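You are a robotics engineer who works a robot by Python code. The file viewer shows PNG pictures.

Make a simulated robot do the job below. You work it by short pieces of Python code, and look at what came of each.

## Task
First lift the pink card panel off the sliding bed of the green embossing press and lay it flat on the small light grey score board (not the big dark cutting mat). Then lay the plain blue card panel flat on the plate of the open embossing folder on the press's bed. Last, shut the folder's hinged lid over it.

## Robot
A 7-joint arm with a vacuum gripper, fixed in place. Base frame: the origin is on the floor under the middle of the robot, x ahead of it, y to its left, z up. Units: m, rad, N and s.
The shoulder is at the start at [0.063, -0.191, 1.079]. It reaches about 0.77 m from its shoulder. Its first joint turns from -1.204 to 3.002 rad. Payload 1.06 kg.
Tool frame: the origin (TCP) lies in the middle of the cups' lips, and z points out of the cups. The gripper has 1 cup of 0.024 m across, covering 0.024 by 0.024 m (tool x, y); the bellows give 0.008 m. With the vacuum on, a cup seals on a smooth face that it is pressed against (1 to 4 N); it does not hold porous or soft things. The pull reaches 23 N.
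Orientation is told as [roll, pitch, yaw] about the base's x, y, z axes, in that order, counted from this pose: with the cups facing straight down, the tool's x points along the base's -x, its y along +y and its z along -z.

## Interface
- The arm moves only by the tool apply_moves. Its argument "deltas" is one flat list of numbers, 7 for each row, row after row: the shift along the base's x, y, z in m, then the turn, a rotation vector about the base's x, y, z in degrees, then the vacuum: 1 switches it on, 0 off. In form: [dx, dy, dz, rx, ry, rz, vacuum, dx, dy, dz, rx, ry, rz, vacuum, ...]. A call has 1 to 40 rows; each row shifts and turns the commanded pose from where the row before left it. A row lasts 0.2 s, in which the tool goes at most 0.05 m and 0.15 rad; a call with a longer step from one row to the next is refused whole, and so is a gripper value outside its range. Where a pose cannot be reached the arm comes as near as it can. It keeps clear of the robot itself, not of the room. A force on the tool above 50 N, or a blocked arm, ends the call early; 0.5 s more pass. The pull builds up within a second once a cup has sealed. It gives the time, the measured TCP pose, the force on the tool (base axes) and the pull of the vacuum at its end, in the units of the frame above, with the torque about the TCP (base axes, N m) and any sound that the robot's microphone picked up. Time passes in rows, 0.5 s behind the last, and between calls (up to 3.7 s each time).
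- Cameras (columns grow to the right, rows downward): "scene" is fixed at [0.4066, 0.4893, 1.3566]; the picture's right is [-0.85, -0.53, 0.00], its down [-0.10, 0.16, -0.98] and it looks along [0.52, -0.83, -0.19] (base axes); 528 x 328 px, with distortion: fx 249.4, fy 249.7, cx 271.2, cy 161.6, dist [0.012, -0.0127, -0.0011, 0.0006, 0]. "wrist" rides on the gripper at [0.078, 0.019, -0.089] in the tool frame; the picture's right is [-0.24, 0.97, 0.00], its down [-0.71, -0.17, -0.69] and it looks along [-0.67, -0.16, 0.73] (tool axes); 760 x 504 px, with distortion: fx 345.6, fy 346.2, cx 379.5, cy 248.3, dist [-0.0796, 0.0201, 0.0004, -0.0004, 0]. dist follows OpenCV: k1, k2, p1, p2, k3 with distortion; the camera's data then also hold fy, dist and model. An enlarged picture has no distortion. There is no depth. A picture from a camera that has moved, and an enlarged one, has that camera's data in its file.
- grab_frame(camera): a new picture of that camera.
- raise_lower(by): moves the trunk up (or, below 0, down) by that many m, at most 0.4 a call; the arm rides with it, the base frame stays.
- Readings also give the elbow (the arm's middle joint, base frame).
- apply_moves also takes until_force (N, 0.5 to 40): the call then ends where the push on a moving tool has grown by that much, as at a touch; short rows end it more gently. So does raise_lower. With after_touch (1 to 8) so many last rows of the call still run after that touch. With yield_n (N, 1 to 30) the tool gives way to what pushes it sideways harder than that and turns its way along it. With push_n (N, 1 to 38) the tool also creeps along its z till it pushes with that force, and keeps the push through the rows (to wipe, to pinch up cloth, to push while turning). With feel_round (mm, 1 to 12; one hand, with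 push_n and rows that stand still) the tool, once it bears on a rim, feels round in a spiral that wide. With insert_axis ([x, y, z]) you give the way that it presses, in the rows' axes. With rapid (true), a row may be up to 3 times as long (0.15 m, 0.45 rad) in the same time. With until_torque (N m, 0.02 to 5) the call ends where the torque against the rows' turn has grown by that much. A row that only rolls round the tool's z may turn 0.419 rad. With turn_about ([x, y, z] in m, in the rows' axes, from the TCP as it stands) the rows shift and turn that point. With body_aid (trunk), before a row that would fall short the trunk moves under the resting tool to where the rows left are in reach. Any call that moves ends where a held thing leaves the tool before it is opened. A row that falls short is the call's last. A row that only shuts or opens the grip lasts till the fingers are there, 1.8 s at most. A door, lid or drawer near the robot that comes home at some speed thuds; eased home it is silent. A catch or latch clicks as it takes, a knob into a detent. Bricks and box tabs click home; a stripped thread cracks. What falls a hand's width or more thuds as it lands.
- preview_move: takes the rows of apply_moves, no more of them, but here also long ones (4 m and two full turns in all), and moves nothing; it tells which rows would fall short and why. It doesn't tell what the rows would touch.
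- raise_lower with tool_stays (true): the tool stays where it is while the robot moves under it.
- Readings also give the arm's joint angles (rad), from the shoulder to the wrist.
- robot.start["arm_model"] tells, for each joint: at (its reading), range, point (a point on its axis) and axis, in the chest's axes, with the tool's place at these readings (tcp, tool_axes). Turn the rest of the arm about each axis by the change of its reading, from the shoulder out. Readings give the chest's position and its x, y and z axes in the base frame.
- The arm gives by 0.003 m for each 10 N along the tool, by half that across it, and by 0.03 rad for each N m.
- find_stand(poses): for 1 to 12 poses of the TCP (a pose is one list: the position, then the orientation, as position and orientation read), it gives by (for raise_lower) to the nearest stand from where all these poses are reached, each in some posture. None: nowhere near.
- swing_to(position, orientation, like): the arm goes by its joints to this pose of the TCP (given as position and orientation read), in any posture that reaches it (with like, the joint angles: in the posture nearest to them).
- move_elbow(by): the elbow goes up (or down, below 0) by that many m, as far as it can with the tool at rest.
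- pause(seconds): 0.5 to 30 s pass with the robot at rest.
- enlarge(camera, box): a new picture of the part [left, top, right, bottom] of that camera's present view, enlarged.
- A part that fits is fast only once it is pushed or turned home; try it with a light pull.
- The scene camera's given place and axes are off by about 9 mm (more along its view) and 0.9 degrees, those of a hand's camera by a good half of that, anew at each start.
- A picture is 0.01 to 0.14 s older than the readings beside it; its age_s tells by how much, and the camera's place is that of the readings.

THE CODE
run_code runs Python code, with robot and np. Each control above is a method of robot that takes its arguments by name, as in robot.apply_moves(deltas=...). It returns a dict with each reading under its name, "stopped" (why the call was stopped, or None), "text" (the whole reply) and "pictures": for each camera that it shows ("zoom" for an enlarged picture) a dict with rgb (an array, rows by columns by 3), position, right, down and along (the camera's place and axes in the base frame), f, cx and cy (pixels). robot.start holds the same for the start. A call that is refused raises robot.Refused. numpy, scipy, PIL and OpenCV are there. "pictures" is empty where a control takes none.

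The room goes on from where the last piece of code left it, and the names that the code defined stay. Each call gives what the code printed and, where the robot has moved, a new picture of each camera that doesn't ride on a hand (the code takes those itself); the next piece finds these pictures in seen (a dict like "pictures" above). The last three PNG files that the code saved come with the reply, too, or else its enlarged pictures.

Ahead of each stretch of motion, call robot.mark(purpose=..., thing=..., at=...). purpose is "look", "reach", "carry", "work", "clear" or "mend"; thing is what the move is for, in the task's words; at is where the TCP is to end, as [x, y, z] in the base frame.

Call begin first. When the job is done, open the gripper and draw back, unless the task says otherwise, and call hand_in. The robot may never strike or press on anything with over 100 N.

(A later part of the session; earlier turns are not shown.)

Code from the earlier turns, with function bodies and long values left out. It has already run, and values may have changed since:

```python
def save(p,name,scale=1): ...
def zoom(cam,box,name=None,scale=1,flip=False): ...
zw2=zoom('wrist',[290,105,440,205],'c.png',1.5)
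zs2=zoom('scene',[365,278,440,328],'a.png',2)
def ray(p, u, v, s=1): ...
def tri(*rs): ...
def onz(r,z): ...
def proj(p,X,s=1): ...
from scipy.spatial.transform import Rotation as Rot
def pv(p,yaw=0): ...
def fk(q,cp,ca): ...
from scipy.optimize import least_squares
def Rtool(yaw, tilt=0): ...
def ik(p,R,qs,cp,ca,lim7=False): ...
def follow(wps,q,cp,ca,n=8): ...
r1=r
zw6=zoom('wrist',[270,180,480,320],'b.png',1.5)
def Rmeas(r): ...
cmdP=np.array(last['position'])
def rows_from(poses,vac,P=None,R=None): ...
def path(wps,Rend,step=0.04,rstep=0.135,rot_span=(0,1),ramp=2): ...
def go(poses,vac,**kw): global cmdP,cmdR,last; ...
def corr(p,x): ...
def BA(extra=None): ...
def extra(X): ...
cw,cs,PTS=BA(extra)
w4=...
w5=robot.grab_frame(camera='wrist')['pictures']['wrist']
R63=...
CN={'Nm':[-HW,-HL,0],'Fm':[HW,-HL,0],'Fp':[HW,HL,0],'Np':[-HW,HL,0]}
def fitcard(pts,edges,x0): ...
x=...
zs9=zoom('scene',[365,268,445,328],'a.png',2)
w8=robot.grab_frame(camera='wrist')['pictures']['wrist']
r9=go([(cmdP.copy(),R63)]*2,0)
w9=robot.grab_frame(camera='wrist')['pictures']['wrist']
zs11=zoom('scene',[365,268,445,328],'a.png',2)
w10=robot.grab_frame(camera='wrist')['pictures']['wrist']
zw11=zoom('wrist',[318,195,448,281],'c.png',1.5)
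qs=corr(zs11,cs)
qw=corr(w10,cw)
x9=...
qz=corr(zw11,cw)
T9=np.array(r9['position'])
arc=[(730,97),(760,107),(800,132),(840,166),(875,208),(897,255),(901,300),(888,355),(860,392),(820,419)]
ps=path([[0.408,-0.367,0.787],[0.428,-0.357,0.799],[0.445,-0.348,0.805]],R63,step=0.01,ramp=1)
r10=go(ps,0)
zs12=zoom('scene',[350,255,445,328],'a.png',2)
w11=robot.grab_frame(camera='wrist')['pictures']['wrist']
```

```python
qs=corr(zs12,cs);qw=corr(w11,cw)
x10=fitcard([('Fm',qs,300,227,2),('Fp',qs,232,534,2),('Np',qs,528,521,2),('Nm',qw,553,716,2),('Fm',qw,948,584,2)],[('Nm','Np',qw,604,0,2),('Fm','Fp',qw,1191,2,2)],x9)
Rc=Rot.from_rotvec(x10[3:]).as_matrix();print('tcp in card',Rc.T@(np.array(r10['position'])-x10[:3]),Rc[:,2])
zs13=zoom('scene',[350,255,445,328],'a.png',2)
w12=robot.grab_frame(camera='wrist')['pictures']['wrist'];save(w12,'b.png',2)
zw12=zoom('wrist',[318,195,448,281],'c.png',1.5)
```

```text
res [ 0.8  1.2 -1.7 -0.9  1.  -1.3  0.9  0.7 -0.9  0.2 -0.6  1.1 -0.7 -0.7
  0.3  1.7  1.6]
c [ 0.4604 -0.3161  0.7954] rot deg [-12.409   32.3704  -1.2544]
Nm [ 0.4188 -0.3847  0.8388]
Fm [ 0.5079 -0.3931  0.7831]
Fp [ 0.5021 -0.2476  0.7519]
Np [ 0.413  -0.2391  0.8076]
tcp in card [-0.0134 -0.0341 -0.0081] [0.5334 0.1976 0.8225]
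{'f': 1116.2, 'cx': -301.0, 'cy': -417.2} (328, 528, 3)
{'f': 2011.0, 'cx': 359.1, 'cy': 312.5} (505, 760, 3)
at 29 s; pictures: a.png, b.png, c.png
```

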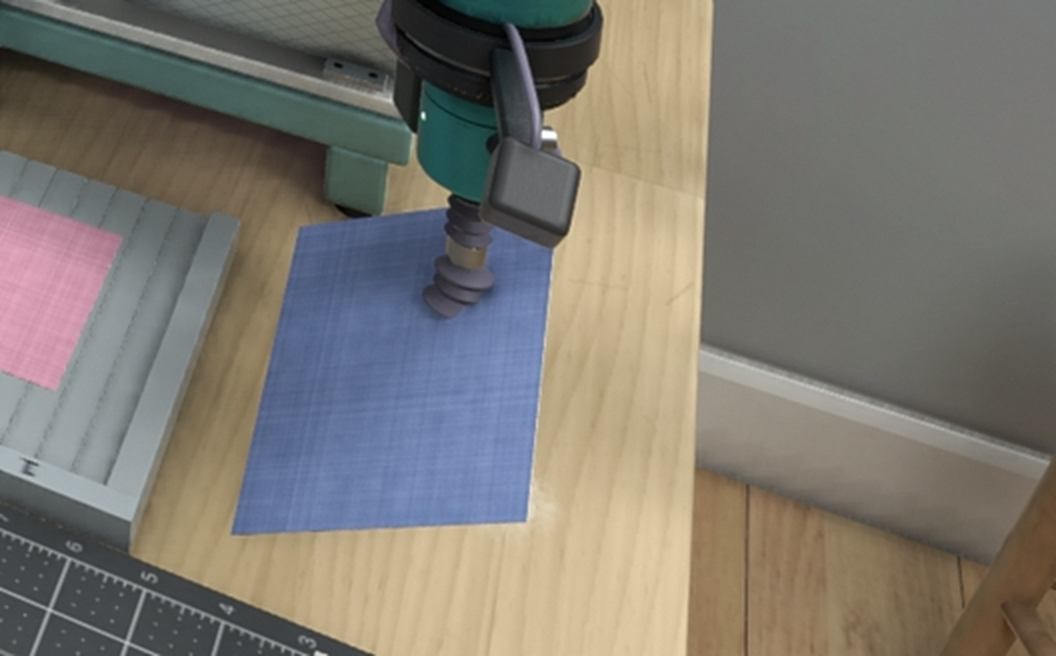

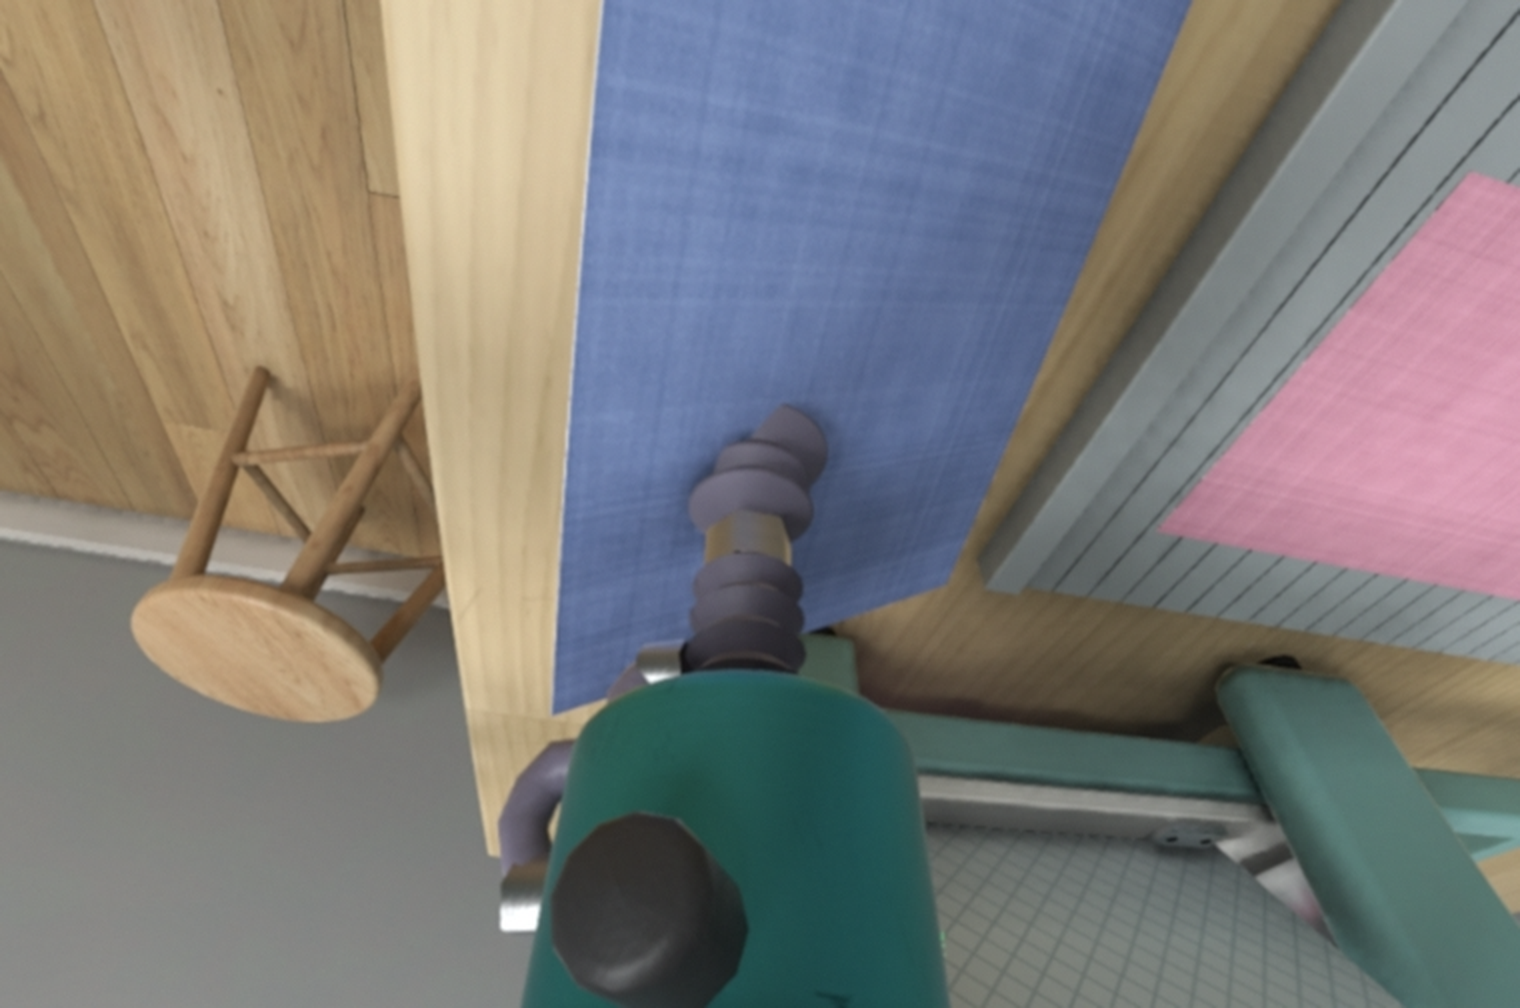

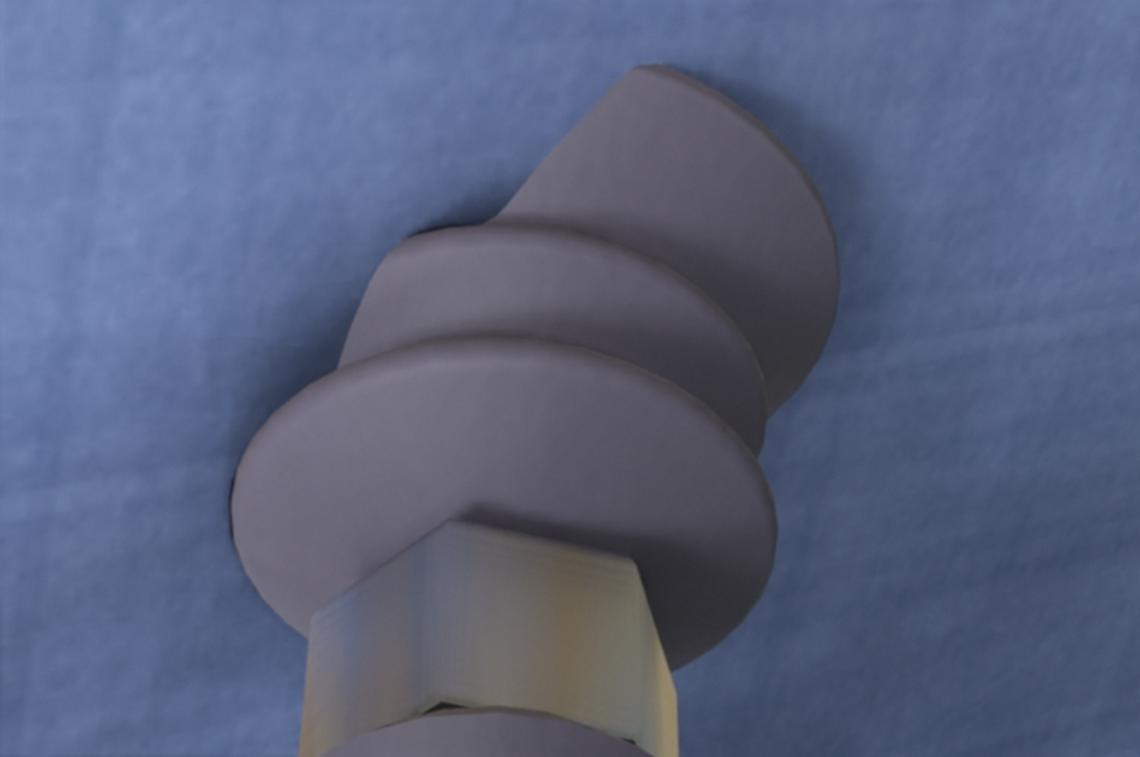

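```python
robot.mark(purpose='mend',thing='plain blue card panel',at=[0.465,-0.342,0.837])
ps=path([[0.453,-0.346,0.822],[0.465,-0.342,0.837]],R63,step=0.01,ramp=1)
print(len(ps))
r11=go(ps,0)
zs14=zoom('scene',[345,245,450,328],'a.png',2)
w13=robot.grab_frame(camera='wrist')['pictures']['wrist'];save(w13,'b.png',2)
```

```text
5
t: 30.0
position: [0.465, -0.3424, 0.8358]
orientation: [0.0, -0.001, -1.105]
force: [-0.3, -0.5, 0.5]
torque: [0.01, -0.04, 0.02]
pull: 0.0
joint angles: [0.124, 2.063, 0.649, 1.553, -1.166, 1.59, -1.763]
elbow: [0.2092, -0.4481, 1.0021]
joints allow a turn about the tool's z of: [5.061, -1.222]
trunk travel left (down, up): [-0.173, 0.319]
chest position: [0.0863, 0.0003, 0.8942]
chest axes: [[0.765, 0.0, -0.6441], [0.0, 1.0, 0.0], [0.6441, 0.0, 0.765]]
stopped None cmd [ 0.465 -0.342  0.837]
{'f': 981.4, 'cx': -232.9, 'cy': -327.5} (328, 528, 3)
at 30 s; pictures: scene, a.png, b.png
```

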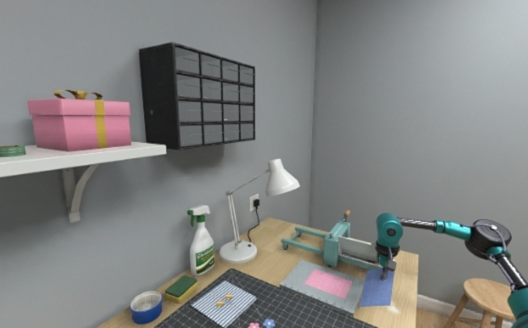

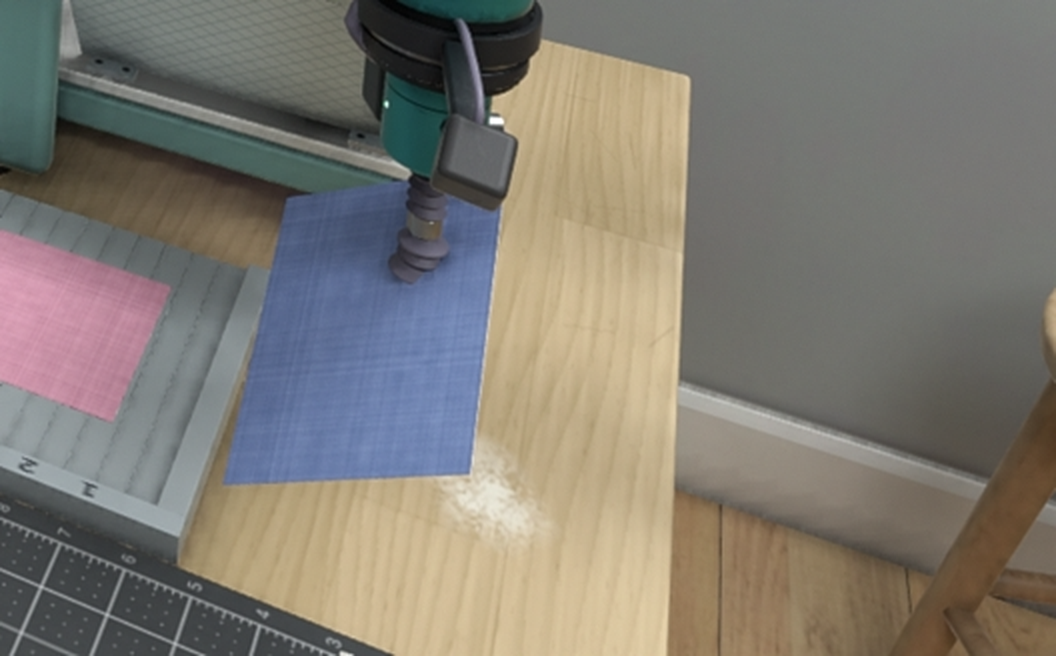

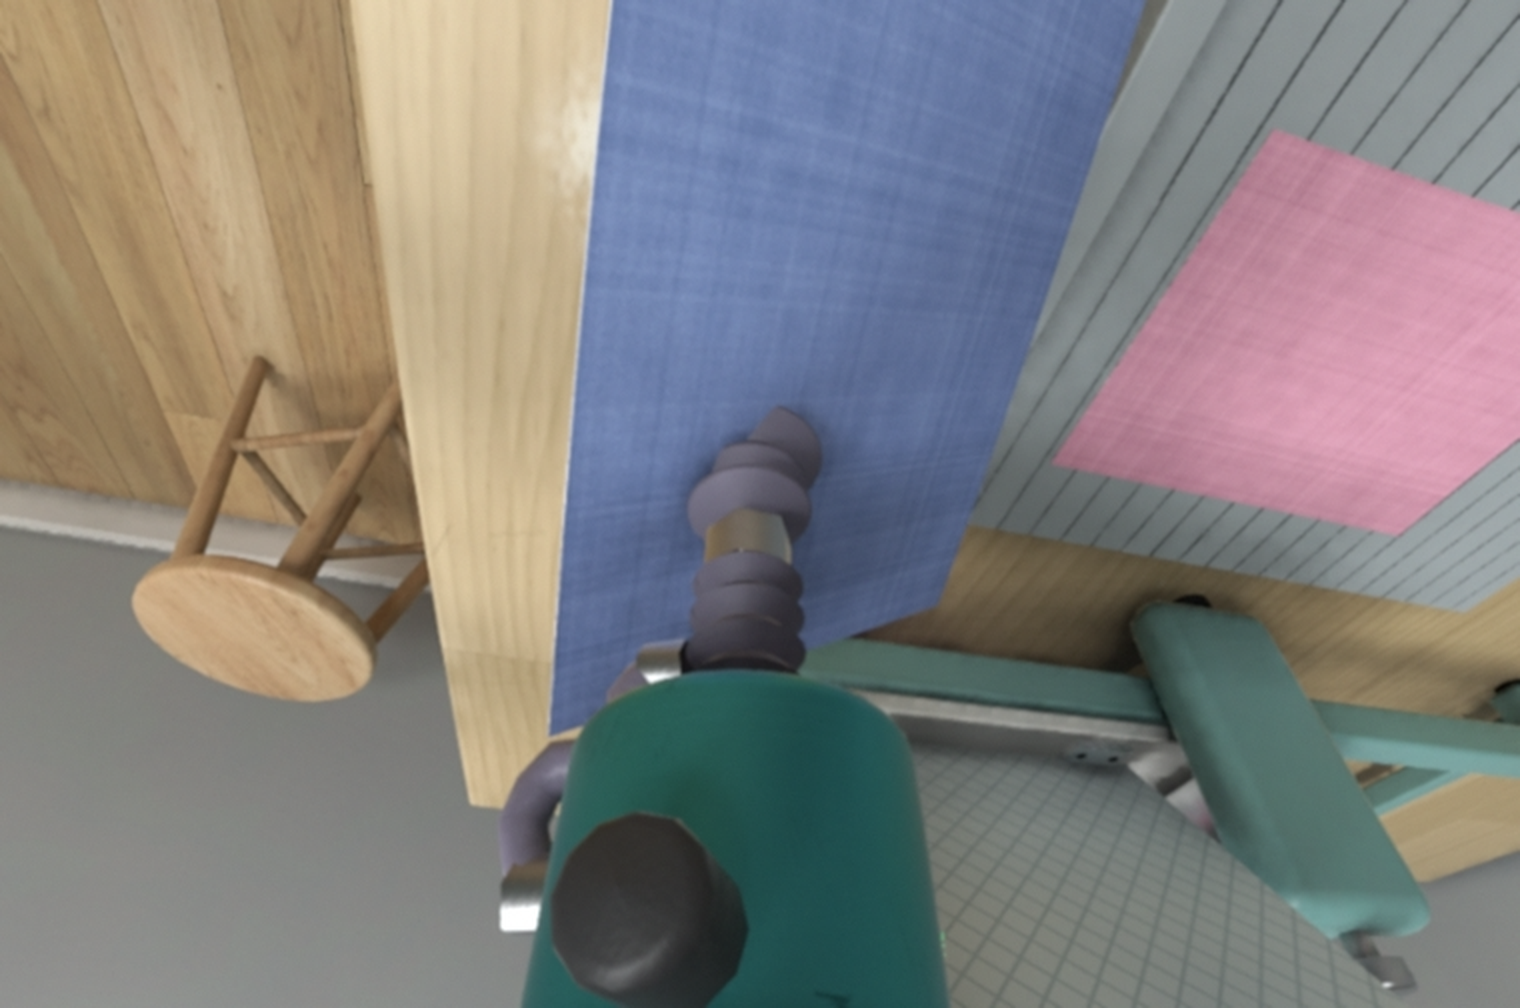

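```python
qs=corr(zs14,cs);qw=corr(w13,cw)
x11=fitcard([('Fm',qs,287,198,2),('Fp',qs,224,485,2),('Np',qs,471,473,2),('Nm',qw,551,737,2),('Fm',qw,938,607,2)],[('Nm','Np',qw,612,0,2),('Fm','Fp',qw,1146,2,2)],x10)
Rc=Rot.from_rotvec(x11[3:]).as_matrix();print('tcp in card',Rc.T@(np.array(r11['position'])-x11[:3]),Rc[:,2],np.degrees(np.arccos(Rc[2,2])))
w14=robot.grab_frame(camera='wrist')['pictures']['wrist'];save(w14,'b.png',2)
zw13=zoom('wrist',[318,195,448,281],'c.png',1.5)
zs15=zoom('scene',[370,262,402,288],'a.png',2)
```

```text
res [ 1.7  0.9 -1.1 -0.4  0.8 -1.1  0.9  0.7 -0.8 -0.2 -0.5  1.  -1.5 -0.7
 -0.3  0.9  1.8]
c [ 0.4801 -0.3128  0.8232] rot deg [-18.989   34.2056  -3.133 ]
Nm [ 0.4398 -0.3756  0.8758]
Fm [ 0.527  -0.3909  0.8186]
Fp [ 0.5203 -0.25    0.7707]
Np [ 0.4331 -0.2347  0.8278]
tcp in card [-0.015  -0.0314 -0.0073] [0.5601 0.2904 0.7759] 39.11780504156278
{'f': 2011.0, 'cx': 359.1, 'cy': 312.5} (505, 760, 3)
{'f': 3148.7, 'cx': -1181.7, 'cy': -1264.5} (328, 528, 3)
at 30 s; pictures: b.png, c.png, a.png
```

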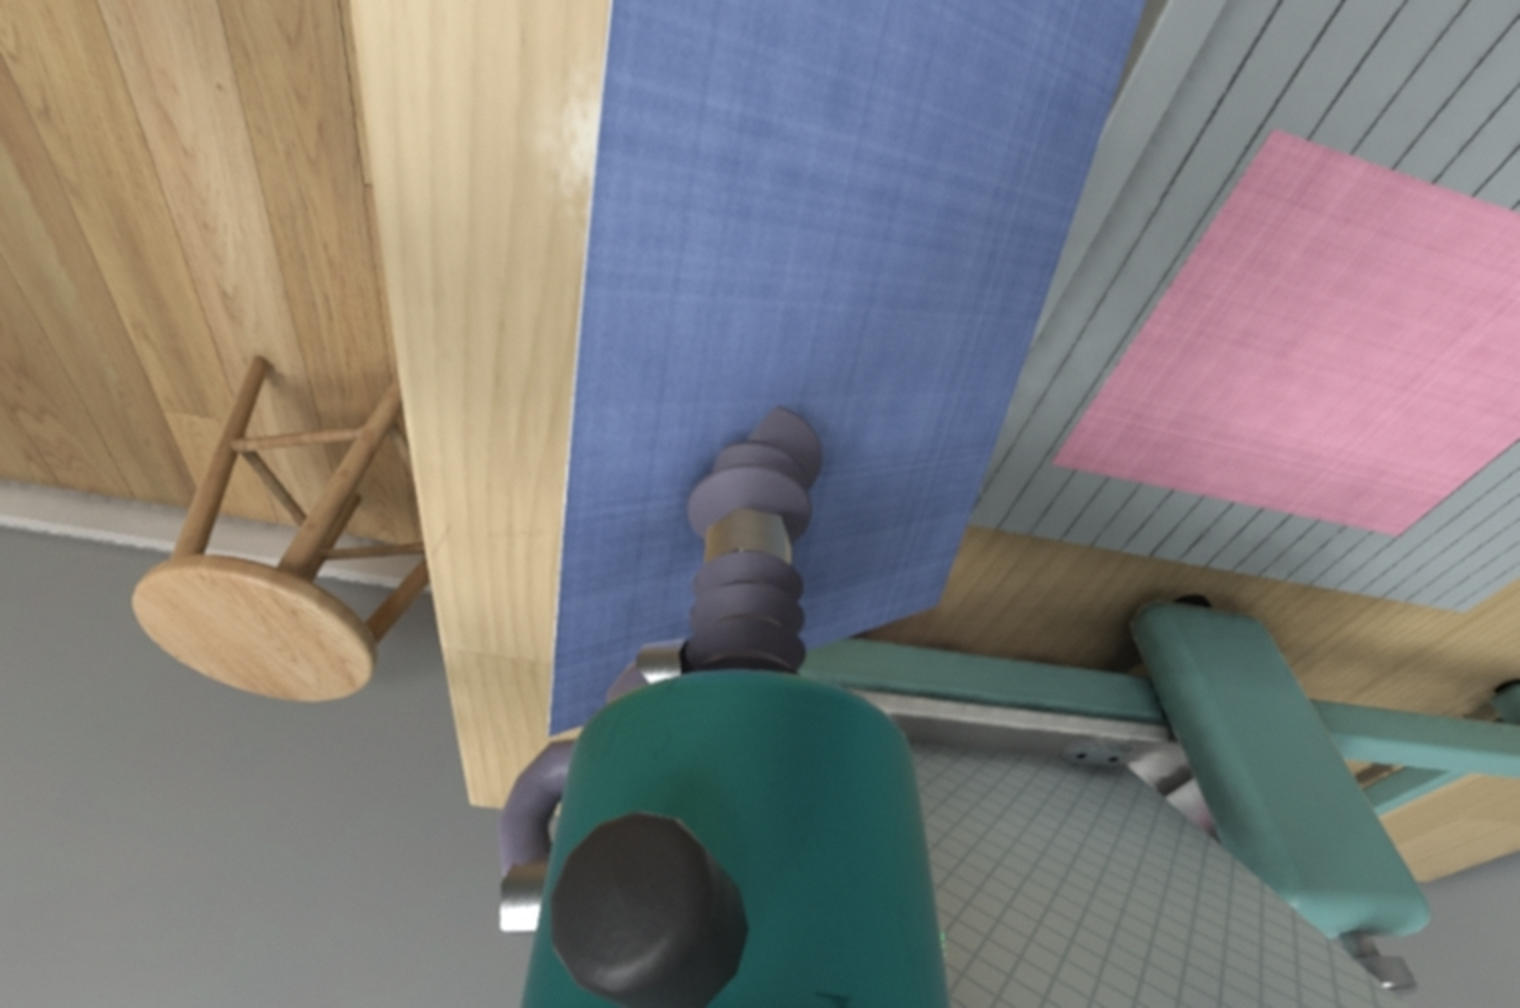

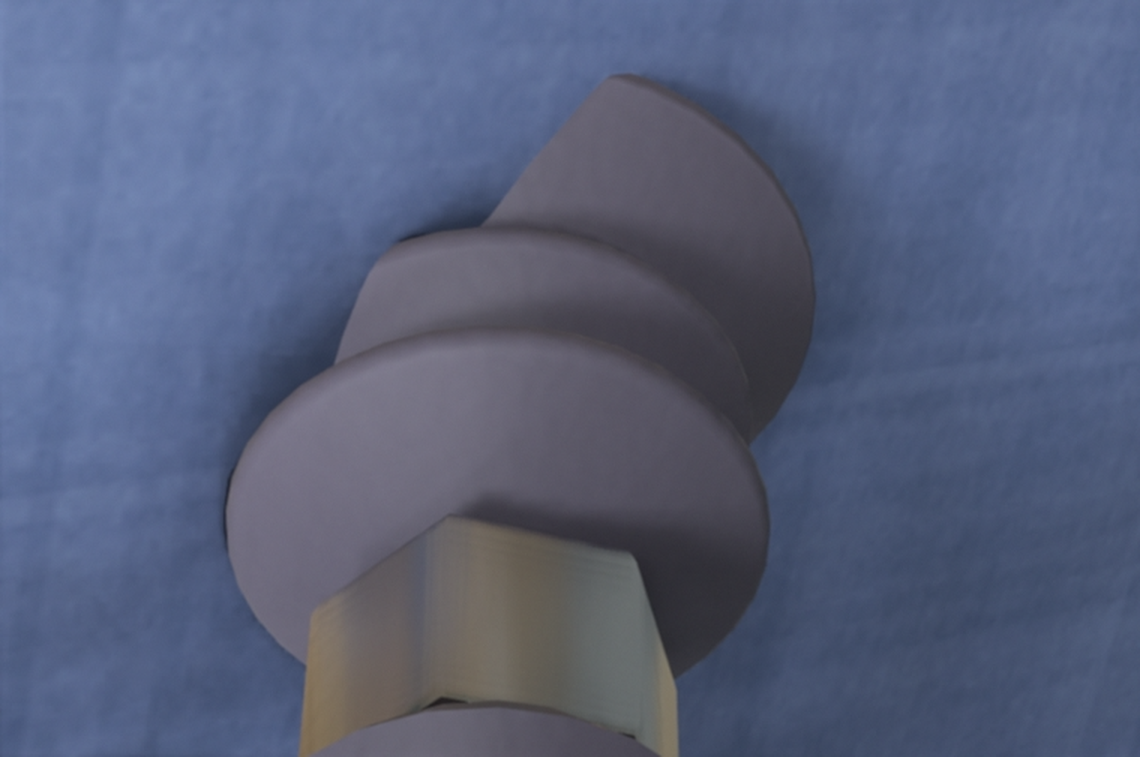

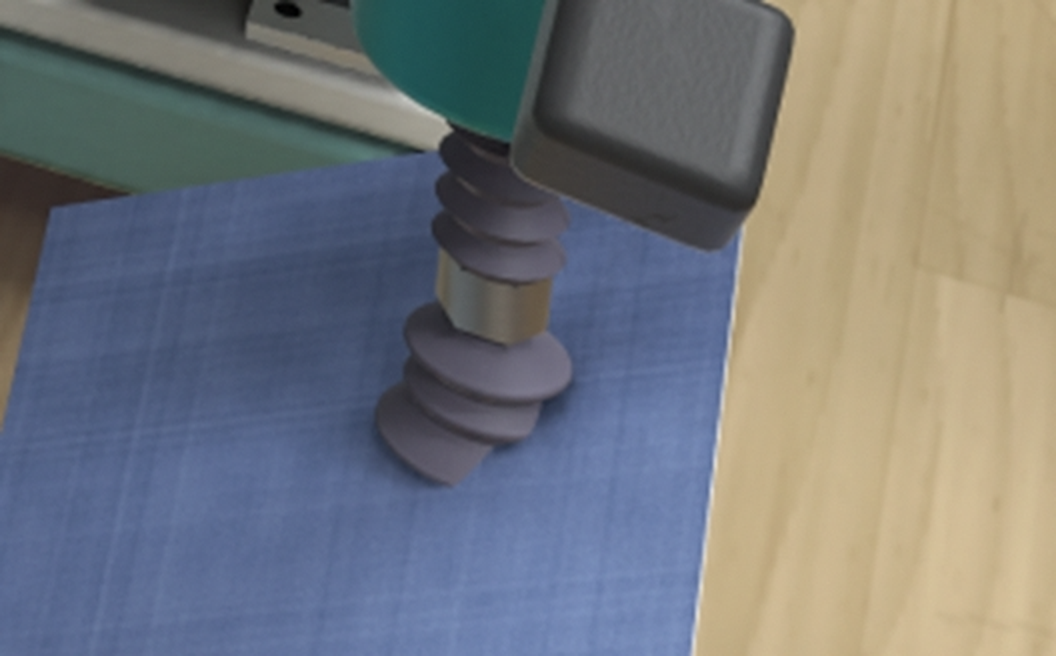

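```python
T11=np.array(r11['position']);R11=Rmeas(r11)
q=corr(zw6,cw);T1=np.array(r1['position'])
def ext(r,z):
    c=np.array([proj(q,T1+[r*np.cos(a),r*np.sin(a),z],1.5) for a in np.linspace(0,6.283,120)])
    return np.array([c[:,0].min(),c[:,0].max(),c[:,1].min()])
for nm,t in (('lip',(382,765,113)),('d2',(420,725,220)),('d1',(404,737,282))):
    s=least_squares(lambda a:ext(*a)-t,[0.01,0.005]);print(nm,s.x*1000,s.fun)
qz=corr(zw13,cw);n=Rot.from_rotvec(x11[3:]).as_matrix()[:,2]
X=onz(ray(qz,612,76,1.5),T11[2]+0.0005)-T11;print('lip crossing',X*1000,'offset',X@n*1000)
X=onz(ray(qz,385,250,1.5),T11[2]+0.009)-T11;print('d2 crossing',X*1000,'offset',X@n*1000)
print('mat edge',[onz(ray(corr(zw2,cw),u,v,1.5),0.752) for u,v in [(1064,200),(1100,450),(1137,700)]])
print('mat edge',[onz(ray(corr(zs2,cs),u,v,2),0.752) for u,v in [(0,558),(235,654)]])
print('mat edge',[onz(ray(corr(w4,cw),u,v,1.5),0.752) for u,v in [(228,455),(262,570)]])
# mat height from its corner text / white patch
print(tri(ray(corr(zw6,cw),991,170,1.5),ray(corr(zw2,cw),1095,244,1.5),ray(corr(w4,cw),248,571,1.5)))
print(tri(ray(corr(zw6,cw),1033,368,1.5),ray(corr(w4,cw),218,508,1.5),ray(corr(w5,cw),194,552,1.5)))
```

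```text
lip [12.7533  0.9354] [-3.2751 -3.4865 -0.2508]
d2 [9.7538 7.746 ] [-4.9925 -5.3005 -0.3861]
d1 [10.2372 14.0398] [-5.7054 -6.0455 -0.4384]
lip crossing [ 2.6455 13.0383  0.5   ] offset 5.656161547744027
d2 crossing [-4.9917  9.4447  9.    ] offset 6.929627213881366
mat edge [array([ 0.3922, -0.2213,  0.752 ]), array([ 0.4545, -0.2208,  0.752 ]), array([ 0.527 , -0.2201,  0.752 ])]
mat edge [array([ 0.5019, -0.22  ,  0.752 ]), array([ 0.4513, -0.2205,  0.752 ])]
mat edge [array([ 0.5079, -0.2214,  0.752 ]), array([ 0.3995, -0.2216,  0.752 ])]
(array([ 0.4018, -0.2161,  0.7545]), [0.0009, 0.0006, 0.0005])
(array([ 0.4646, -0.2111,  0.7542]), [0.0006, 0.0007, 0.0007])
at 30 s; pictures: none, as the robot has not moved
```

```python
Rc11=Rot.from_rotvec(x11[3:]).as_matrix()
Fp11=x11[:3]+Rc11@CN['Fp']-[0,0,0.0015]
Rz9=Rot.from_euler('z',9,degrees=True).as_matrix()
off=Rz9@(Fp11-T11);print(off,np.degrees(np.arctan2(off[1],off[0])))
CORNER=np.array([0.489,-0.221,0.7503])
h=np.r_[off[:2],0];h/=np.linalg.norm(h)
Tstart=CORNER-off
R54=Rtool(-54)
robot.mark(purpose='mend',thing='plain blue card panel',at=[float(v) for v in Tstart+0.02*off/np.linalg.norm(off)])
ps=path([Tstart-0.012*h+[0,0,0.006],Tstart-0.007*h+[0,0,-0.002]],R54,step=0.012,ramp=1)
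go(ps,0)
u=off/np.linalg.norm(off)
ps=[(cmdP+0.003*h*(i+1),R54) for i in range(3)]
ps+=[(ps[-1][0]+0.003*u*(i+1),R54) for i in range(6)]
r12=go(ps,0,until_force=6)
zs16=zoom('scene',[335,245,445,328],'a.png',2)
w15=robot.grab_frame(camera='wrist')['pictures']['wrist'];save(w15,'b.png',2)
```

```text
[ 0.0402  0.0999 -0.0666] 68.08266291396325
t: 31.4
position: [0.4459, -0.3273, 0.8123]
orientation: [0.0, 0.004, -0.943]
force: [-0.7, 0.2, 0.3]
torque: [0.01, 0.02, -0.01]
pull: 0.0
joint angles: [0.131, 2.007, 0.641, 1.689, -1.203, 1.553, -1.833]
elbow: [0.1967, -0.4597, 0.9882]
joints allow a turn about the tool's z of: [5.236, -1.222]
trunk travel left (down, up): [-0.173, 0.319]
chest position: [0.0863, 0.0003, 0.8942]
chest axes: [[0.765, 0.0, -0.6441], [0.0, 1.0, 0.0], [0.6441, 0.0, 0.765]]
stopped None cmd [ 0.4462 -0.3274  0.8149]
t: 33.2
position: [0.4506, -0.3173, 0.8125]
orientation: [0.004, 0.003, -0.944]
force: [-1.2, -3.4, 2.3]
torque: [0.06, -0.04, 0.03]
pull: 0.1
joint angles: [0.112, 2.037, 0.648, 1.689, -1.185, 1.529, -1.813]
elbow: [0.2053, -0.4526, 0.994]
joints allow a turn about the tool's z of: [5.061, -1.222]
trunk travel left (down, up): [-0.173, 0.319]
chest position: [0.0861, 0.0001, 0.8942]
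chest axes: [[0.7651, 0.0001, -0.6439], [0.0, 1.0, 0.0002], [0.6439, -0.0001, 0.7651]]
stopped in row 7: the force on the tool changed by as much as was asked; the commanded pose now lies on the row's line, as far along as the tool got
stopped stopped in row 7: the force on the tool changed by as much as was asked; the commanded pose now lies on the row's line, as far along as the tool got cmd [ 0.4506 -0.3173  0.8125]
{'f': 982.4, 'cx': -203.7, 'cy': -327.8} (328, 528, 3)
at 33 s; pictures: scene, a.png, b.png
```

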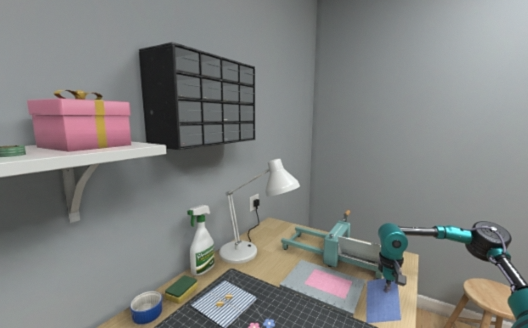

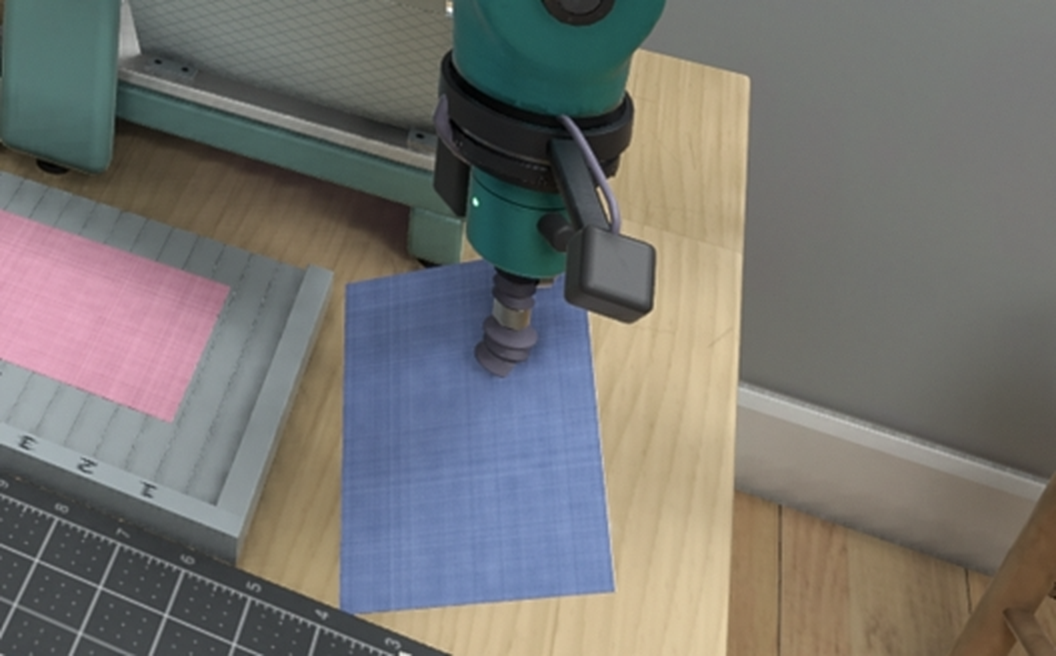

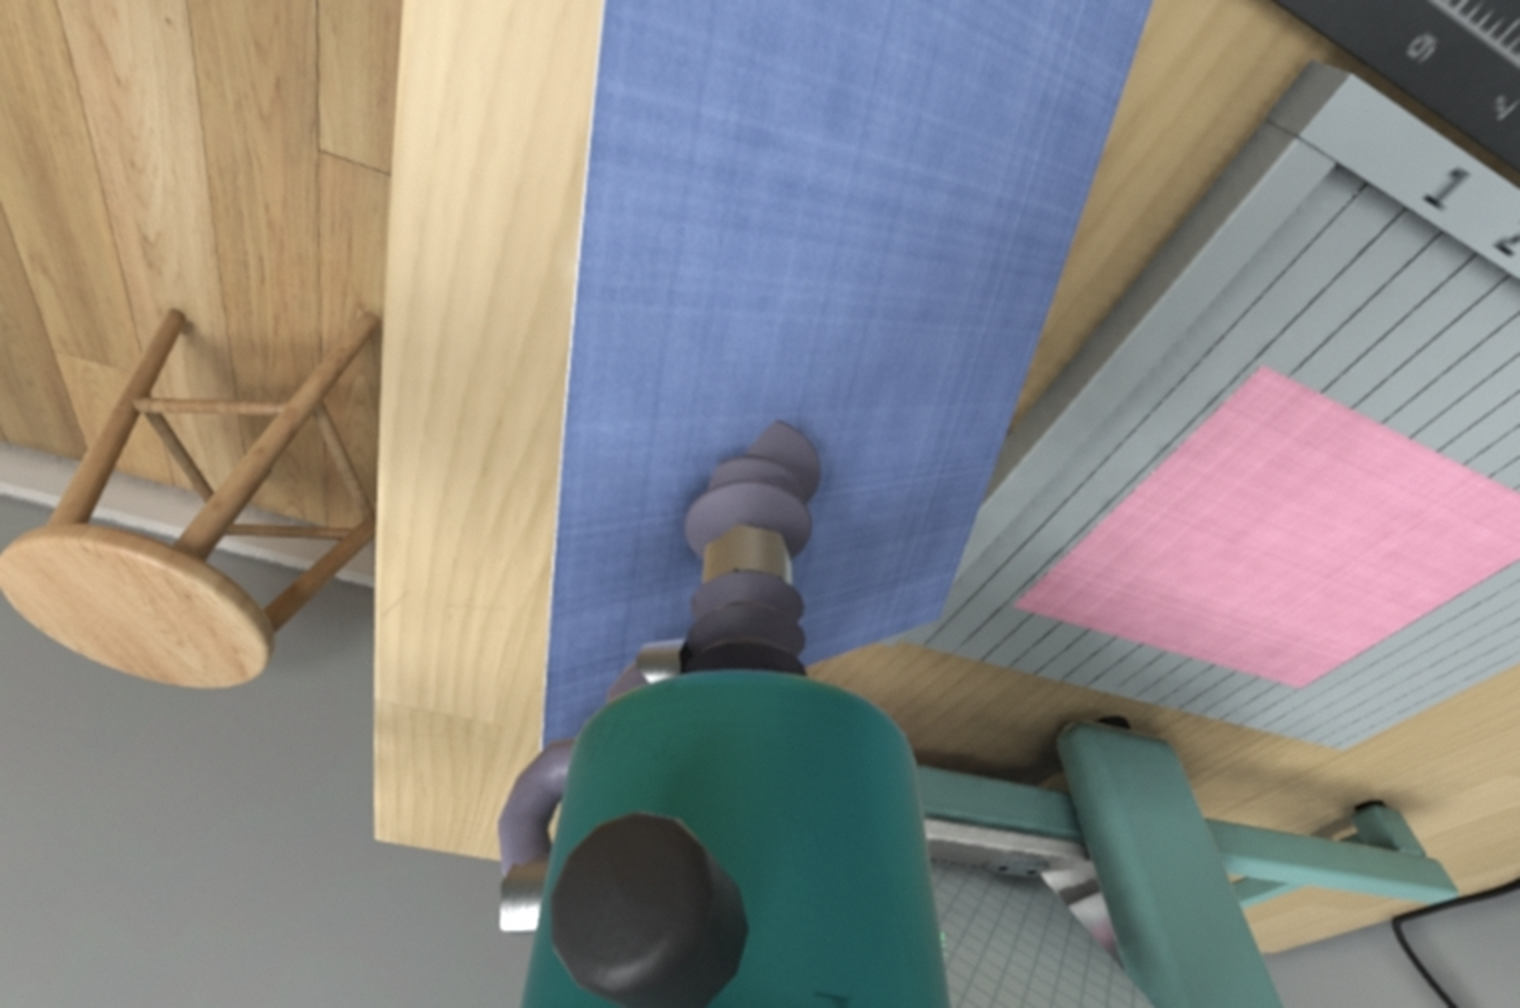

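```python
qs=corr(zs16,cs);qw=corr(w15,cw)
x12=fitcard([('Fm',qs,346,284,2),('Fp',qs,341,614,2),('Np',qs,614,592,2),('Fm',qw,941,623,2)],[('Nm','Np',qw,606,0,2),('Nm','Np',qw,544,740,2),('Fm','Fp',qw,1152,2,2)],x11)
Rc=Rot.from_rotvec(x12[3:]).as_matrix();n12=Rc[:,2]
C=x12[:3]+Rc@CN['Fp'];C[2]=0.7505
Pv=np.array(r12['position'])+[0,0,0.0215]
ax=np.cross(Pv-C,0.5*n12+0.5*np.array([0.197,0.488,0.85]));ax/=np.linalg.norm(ax)
def arcpose(a,comp): return C+Rot.from_rotvec(ax*np.radians(a)).apply(Pv-C)-[0,0,0.0175+comp]
ps=[(arcpose(a,0.004+0.005*min(1,a/12)),R54) for a in np.arange(2,20.1,2)]
robot.mark(purpose='mend',thing='plain blue card panel',at=[float(v) for v in ps[-1][0]])
r13=go(ps,0,until_force=10)
zs17=zoom('scene',[335,245,445,328],'a.png',2)
w16=robot.grab_frame(camera='wrist')['pictures']['wrist'];save(w16,'b.png',2)
```

```text
res [ 1.7  0.7 -0.7 -1.5  0.5 -0.9  1.1  0.5 -0.7 -1.4 -0.7 -0.4  0.9  1.1
  0.8]
c [ 0.4602 -0.2841  0.8052] rot deg [-21.9269  33.4573   5.0585]
Nm [ 0.4303 -0.3517  0.8587]
Fm [ 0.5181 -0.3544  0.8004]
Fp [ 0.49   -0.2165  0.7516]
Np [ 0.4023 -0.2137  0.8099]
t: 35.5
position: [0.4709, -0.2887, 0.8379]
orientation: [0.002, 0.003, -0.944]
force: [-1.1, -3.9, 5.3]
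torque: [-0.04, 0.08, 0.03]
pull: 0.0
joint angles: [0.075, 2.173, 0.693, 1.607, -1.091, 1.531, -1.794]
elbow: [0.2289, -0.4307, 1.0182]
joints allow a turn about the tool's z of: [5.061, -1.222]
trunk travel left (down, up): [-0.173, 0.319]
chest position: [0.086, 0.0002, 0.8942]
chest axes: [[0.7652, 0.0, -0.6438], [0.0, 1.0, 0.0001], [0.6438, -0.0001, 0.7652]]
stopped None cmd [ 0.4709 -0.2887  0.8379]
{'f': 982.4, 'cx': -203.7, 'cy': -327.8} (328, 528, 3)
at 36 s; pictures: scene, a.png, b.png
```

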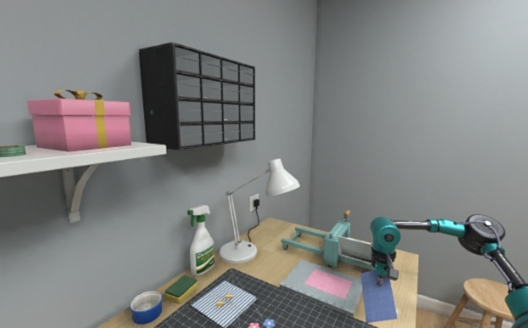

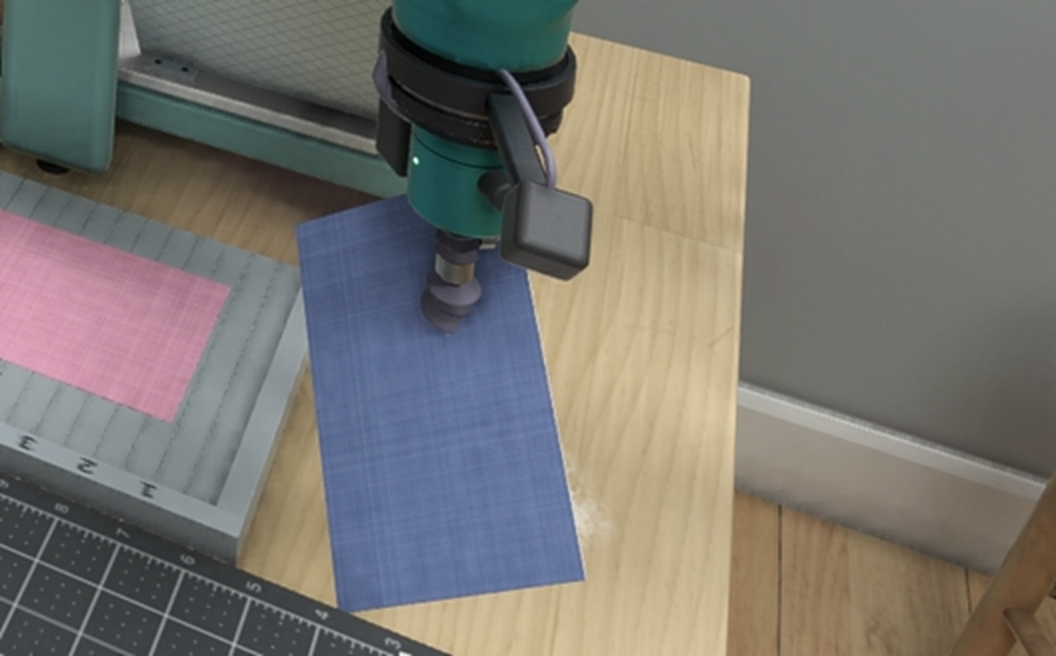

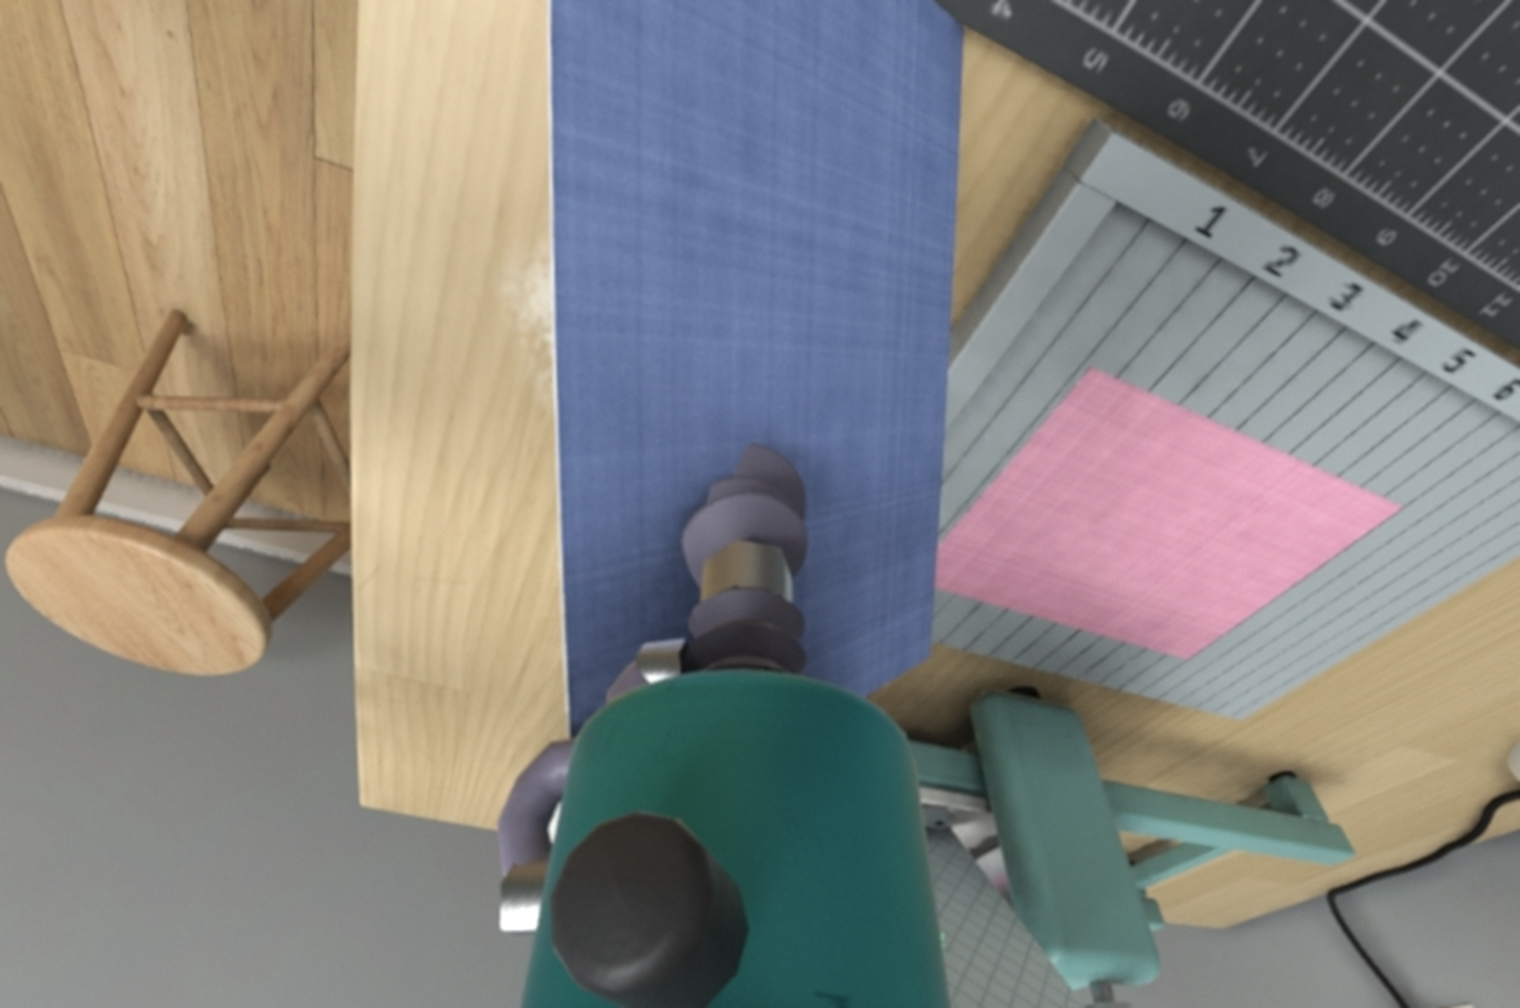

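```python
qs=corr(zs17,cs);qw=corr(w16,cw)
x13=fitcard([('Fm',qs,296,225,2),('Fp',qs,339,613,2),('Np',qs,585,579,2),('Fm',qw,931,655,2)],[('Nm','Np',qw,551,0,2),('Nm','Np',qw,570,730,2),('Fm','Fp',qw,964,30,2)],x12)
def oncard(p,u,v,s,x):
    R=Rot.from_rotvec(x[3:]).as_matrix();o,d=ray(corr(p,cw),u,v,s);X=o+d*((x[:3]-o)@R[:,2])/(d@R[:,2]);return (R.T@(X-x[:3]))[:2]*1000
print('lip crossing in card',oncard(w9,803,412,2,x9),oncard(w11,786,405,2,x10),oncard(w13,779,407,2,x11),oncard(w15,777,421,2,x12),oncard(w16,750,445,2,x13))
ring=np.array(r13['position'])+[-0.002,-0.003,0.014]
u13=(C-ring)/np.linalg.norm(C-ring);print(u13)
robot.mark(purpose='mend',thing='plain blue card panel',at=[float(v) for v in cmdP+0.02*u13])
ps=[(cmdP+0.00125*u13*(i+1),R54) for i in range(16)]
r14=go(ps,0,until_force=9)
zs18=zoom('scene',[335,245,445,328],'a.png',2)
w17=robot.grab_frame(camera='wrist')['pictures']['wrist'];save(w17,'b.png',2)
```

```text
res [ 1.9  0.6 -0.4 -1.1 -0.1 -0.   0.4  0.6 -0.7 -1.4 -0.9 -0.3  0.4  0.5
  0.4]
c [ 0.4737 -0.2622  0.8304] rot deg [-40.3064  42.7861   5.1295]
Nm [ 0.4581 -0.3108  0.9061]
Fm [ 0.5362 -0.3283  0.8375]
Fp [ 0.4893 -0.2136  0.7548]
Np [ 0.4112 -0.1961  0.8234]
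lip crossing in card [-14.308  -18.8193] [-14.9589 -18.4257] [-15.826  -18.6906] [-17.0606 -18.9243] [-17.8205 -20.3461]
[ 0.1651  0.5877 -0.7921]
t: 39.1
position: [0.4733, -0.2791, 0.8244]
orientation: [0.002, 0.003, -0.944]
force: [-3.2, -5.6, 6.9]
torque: [-0.02, 0.04, 0.03]
pull: 0.1
joint angles: [0.042, 2.194, 0.691, 1.628, -1.091, 1.484, -1.765]
elbow: [0.2367, -0.4249, 1.0203]
joints allow a turn about the tool's z of: [5.061, -1.222]
trunk travel left (down, up): [-0.173, 0.319]
chest position: [0.0859, 0.0001, 0.8942]
chest axes: [[0.7653, 0.0002, -0.6437], [0.0, 1.0, 0.0002], [0.6437, -0.0002, 0.7653]]
stopped None cmd [ 0.4733 -0.2791  0.8244]
{'f': 982.4, 'cx': -203.7, 'cy': -327.8} (328, 528, 3)
at 39 s; pictures: scene, a.png, b.png
```

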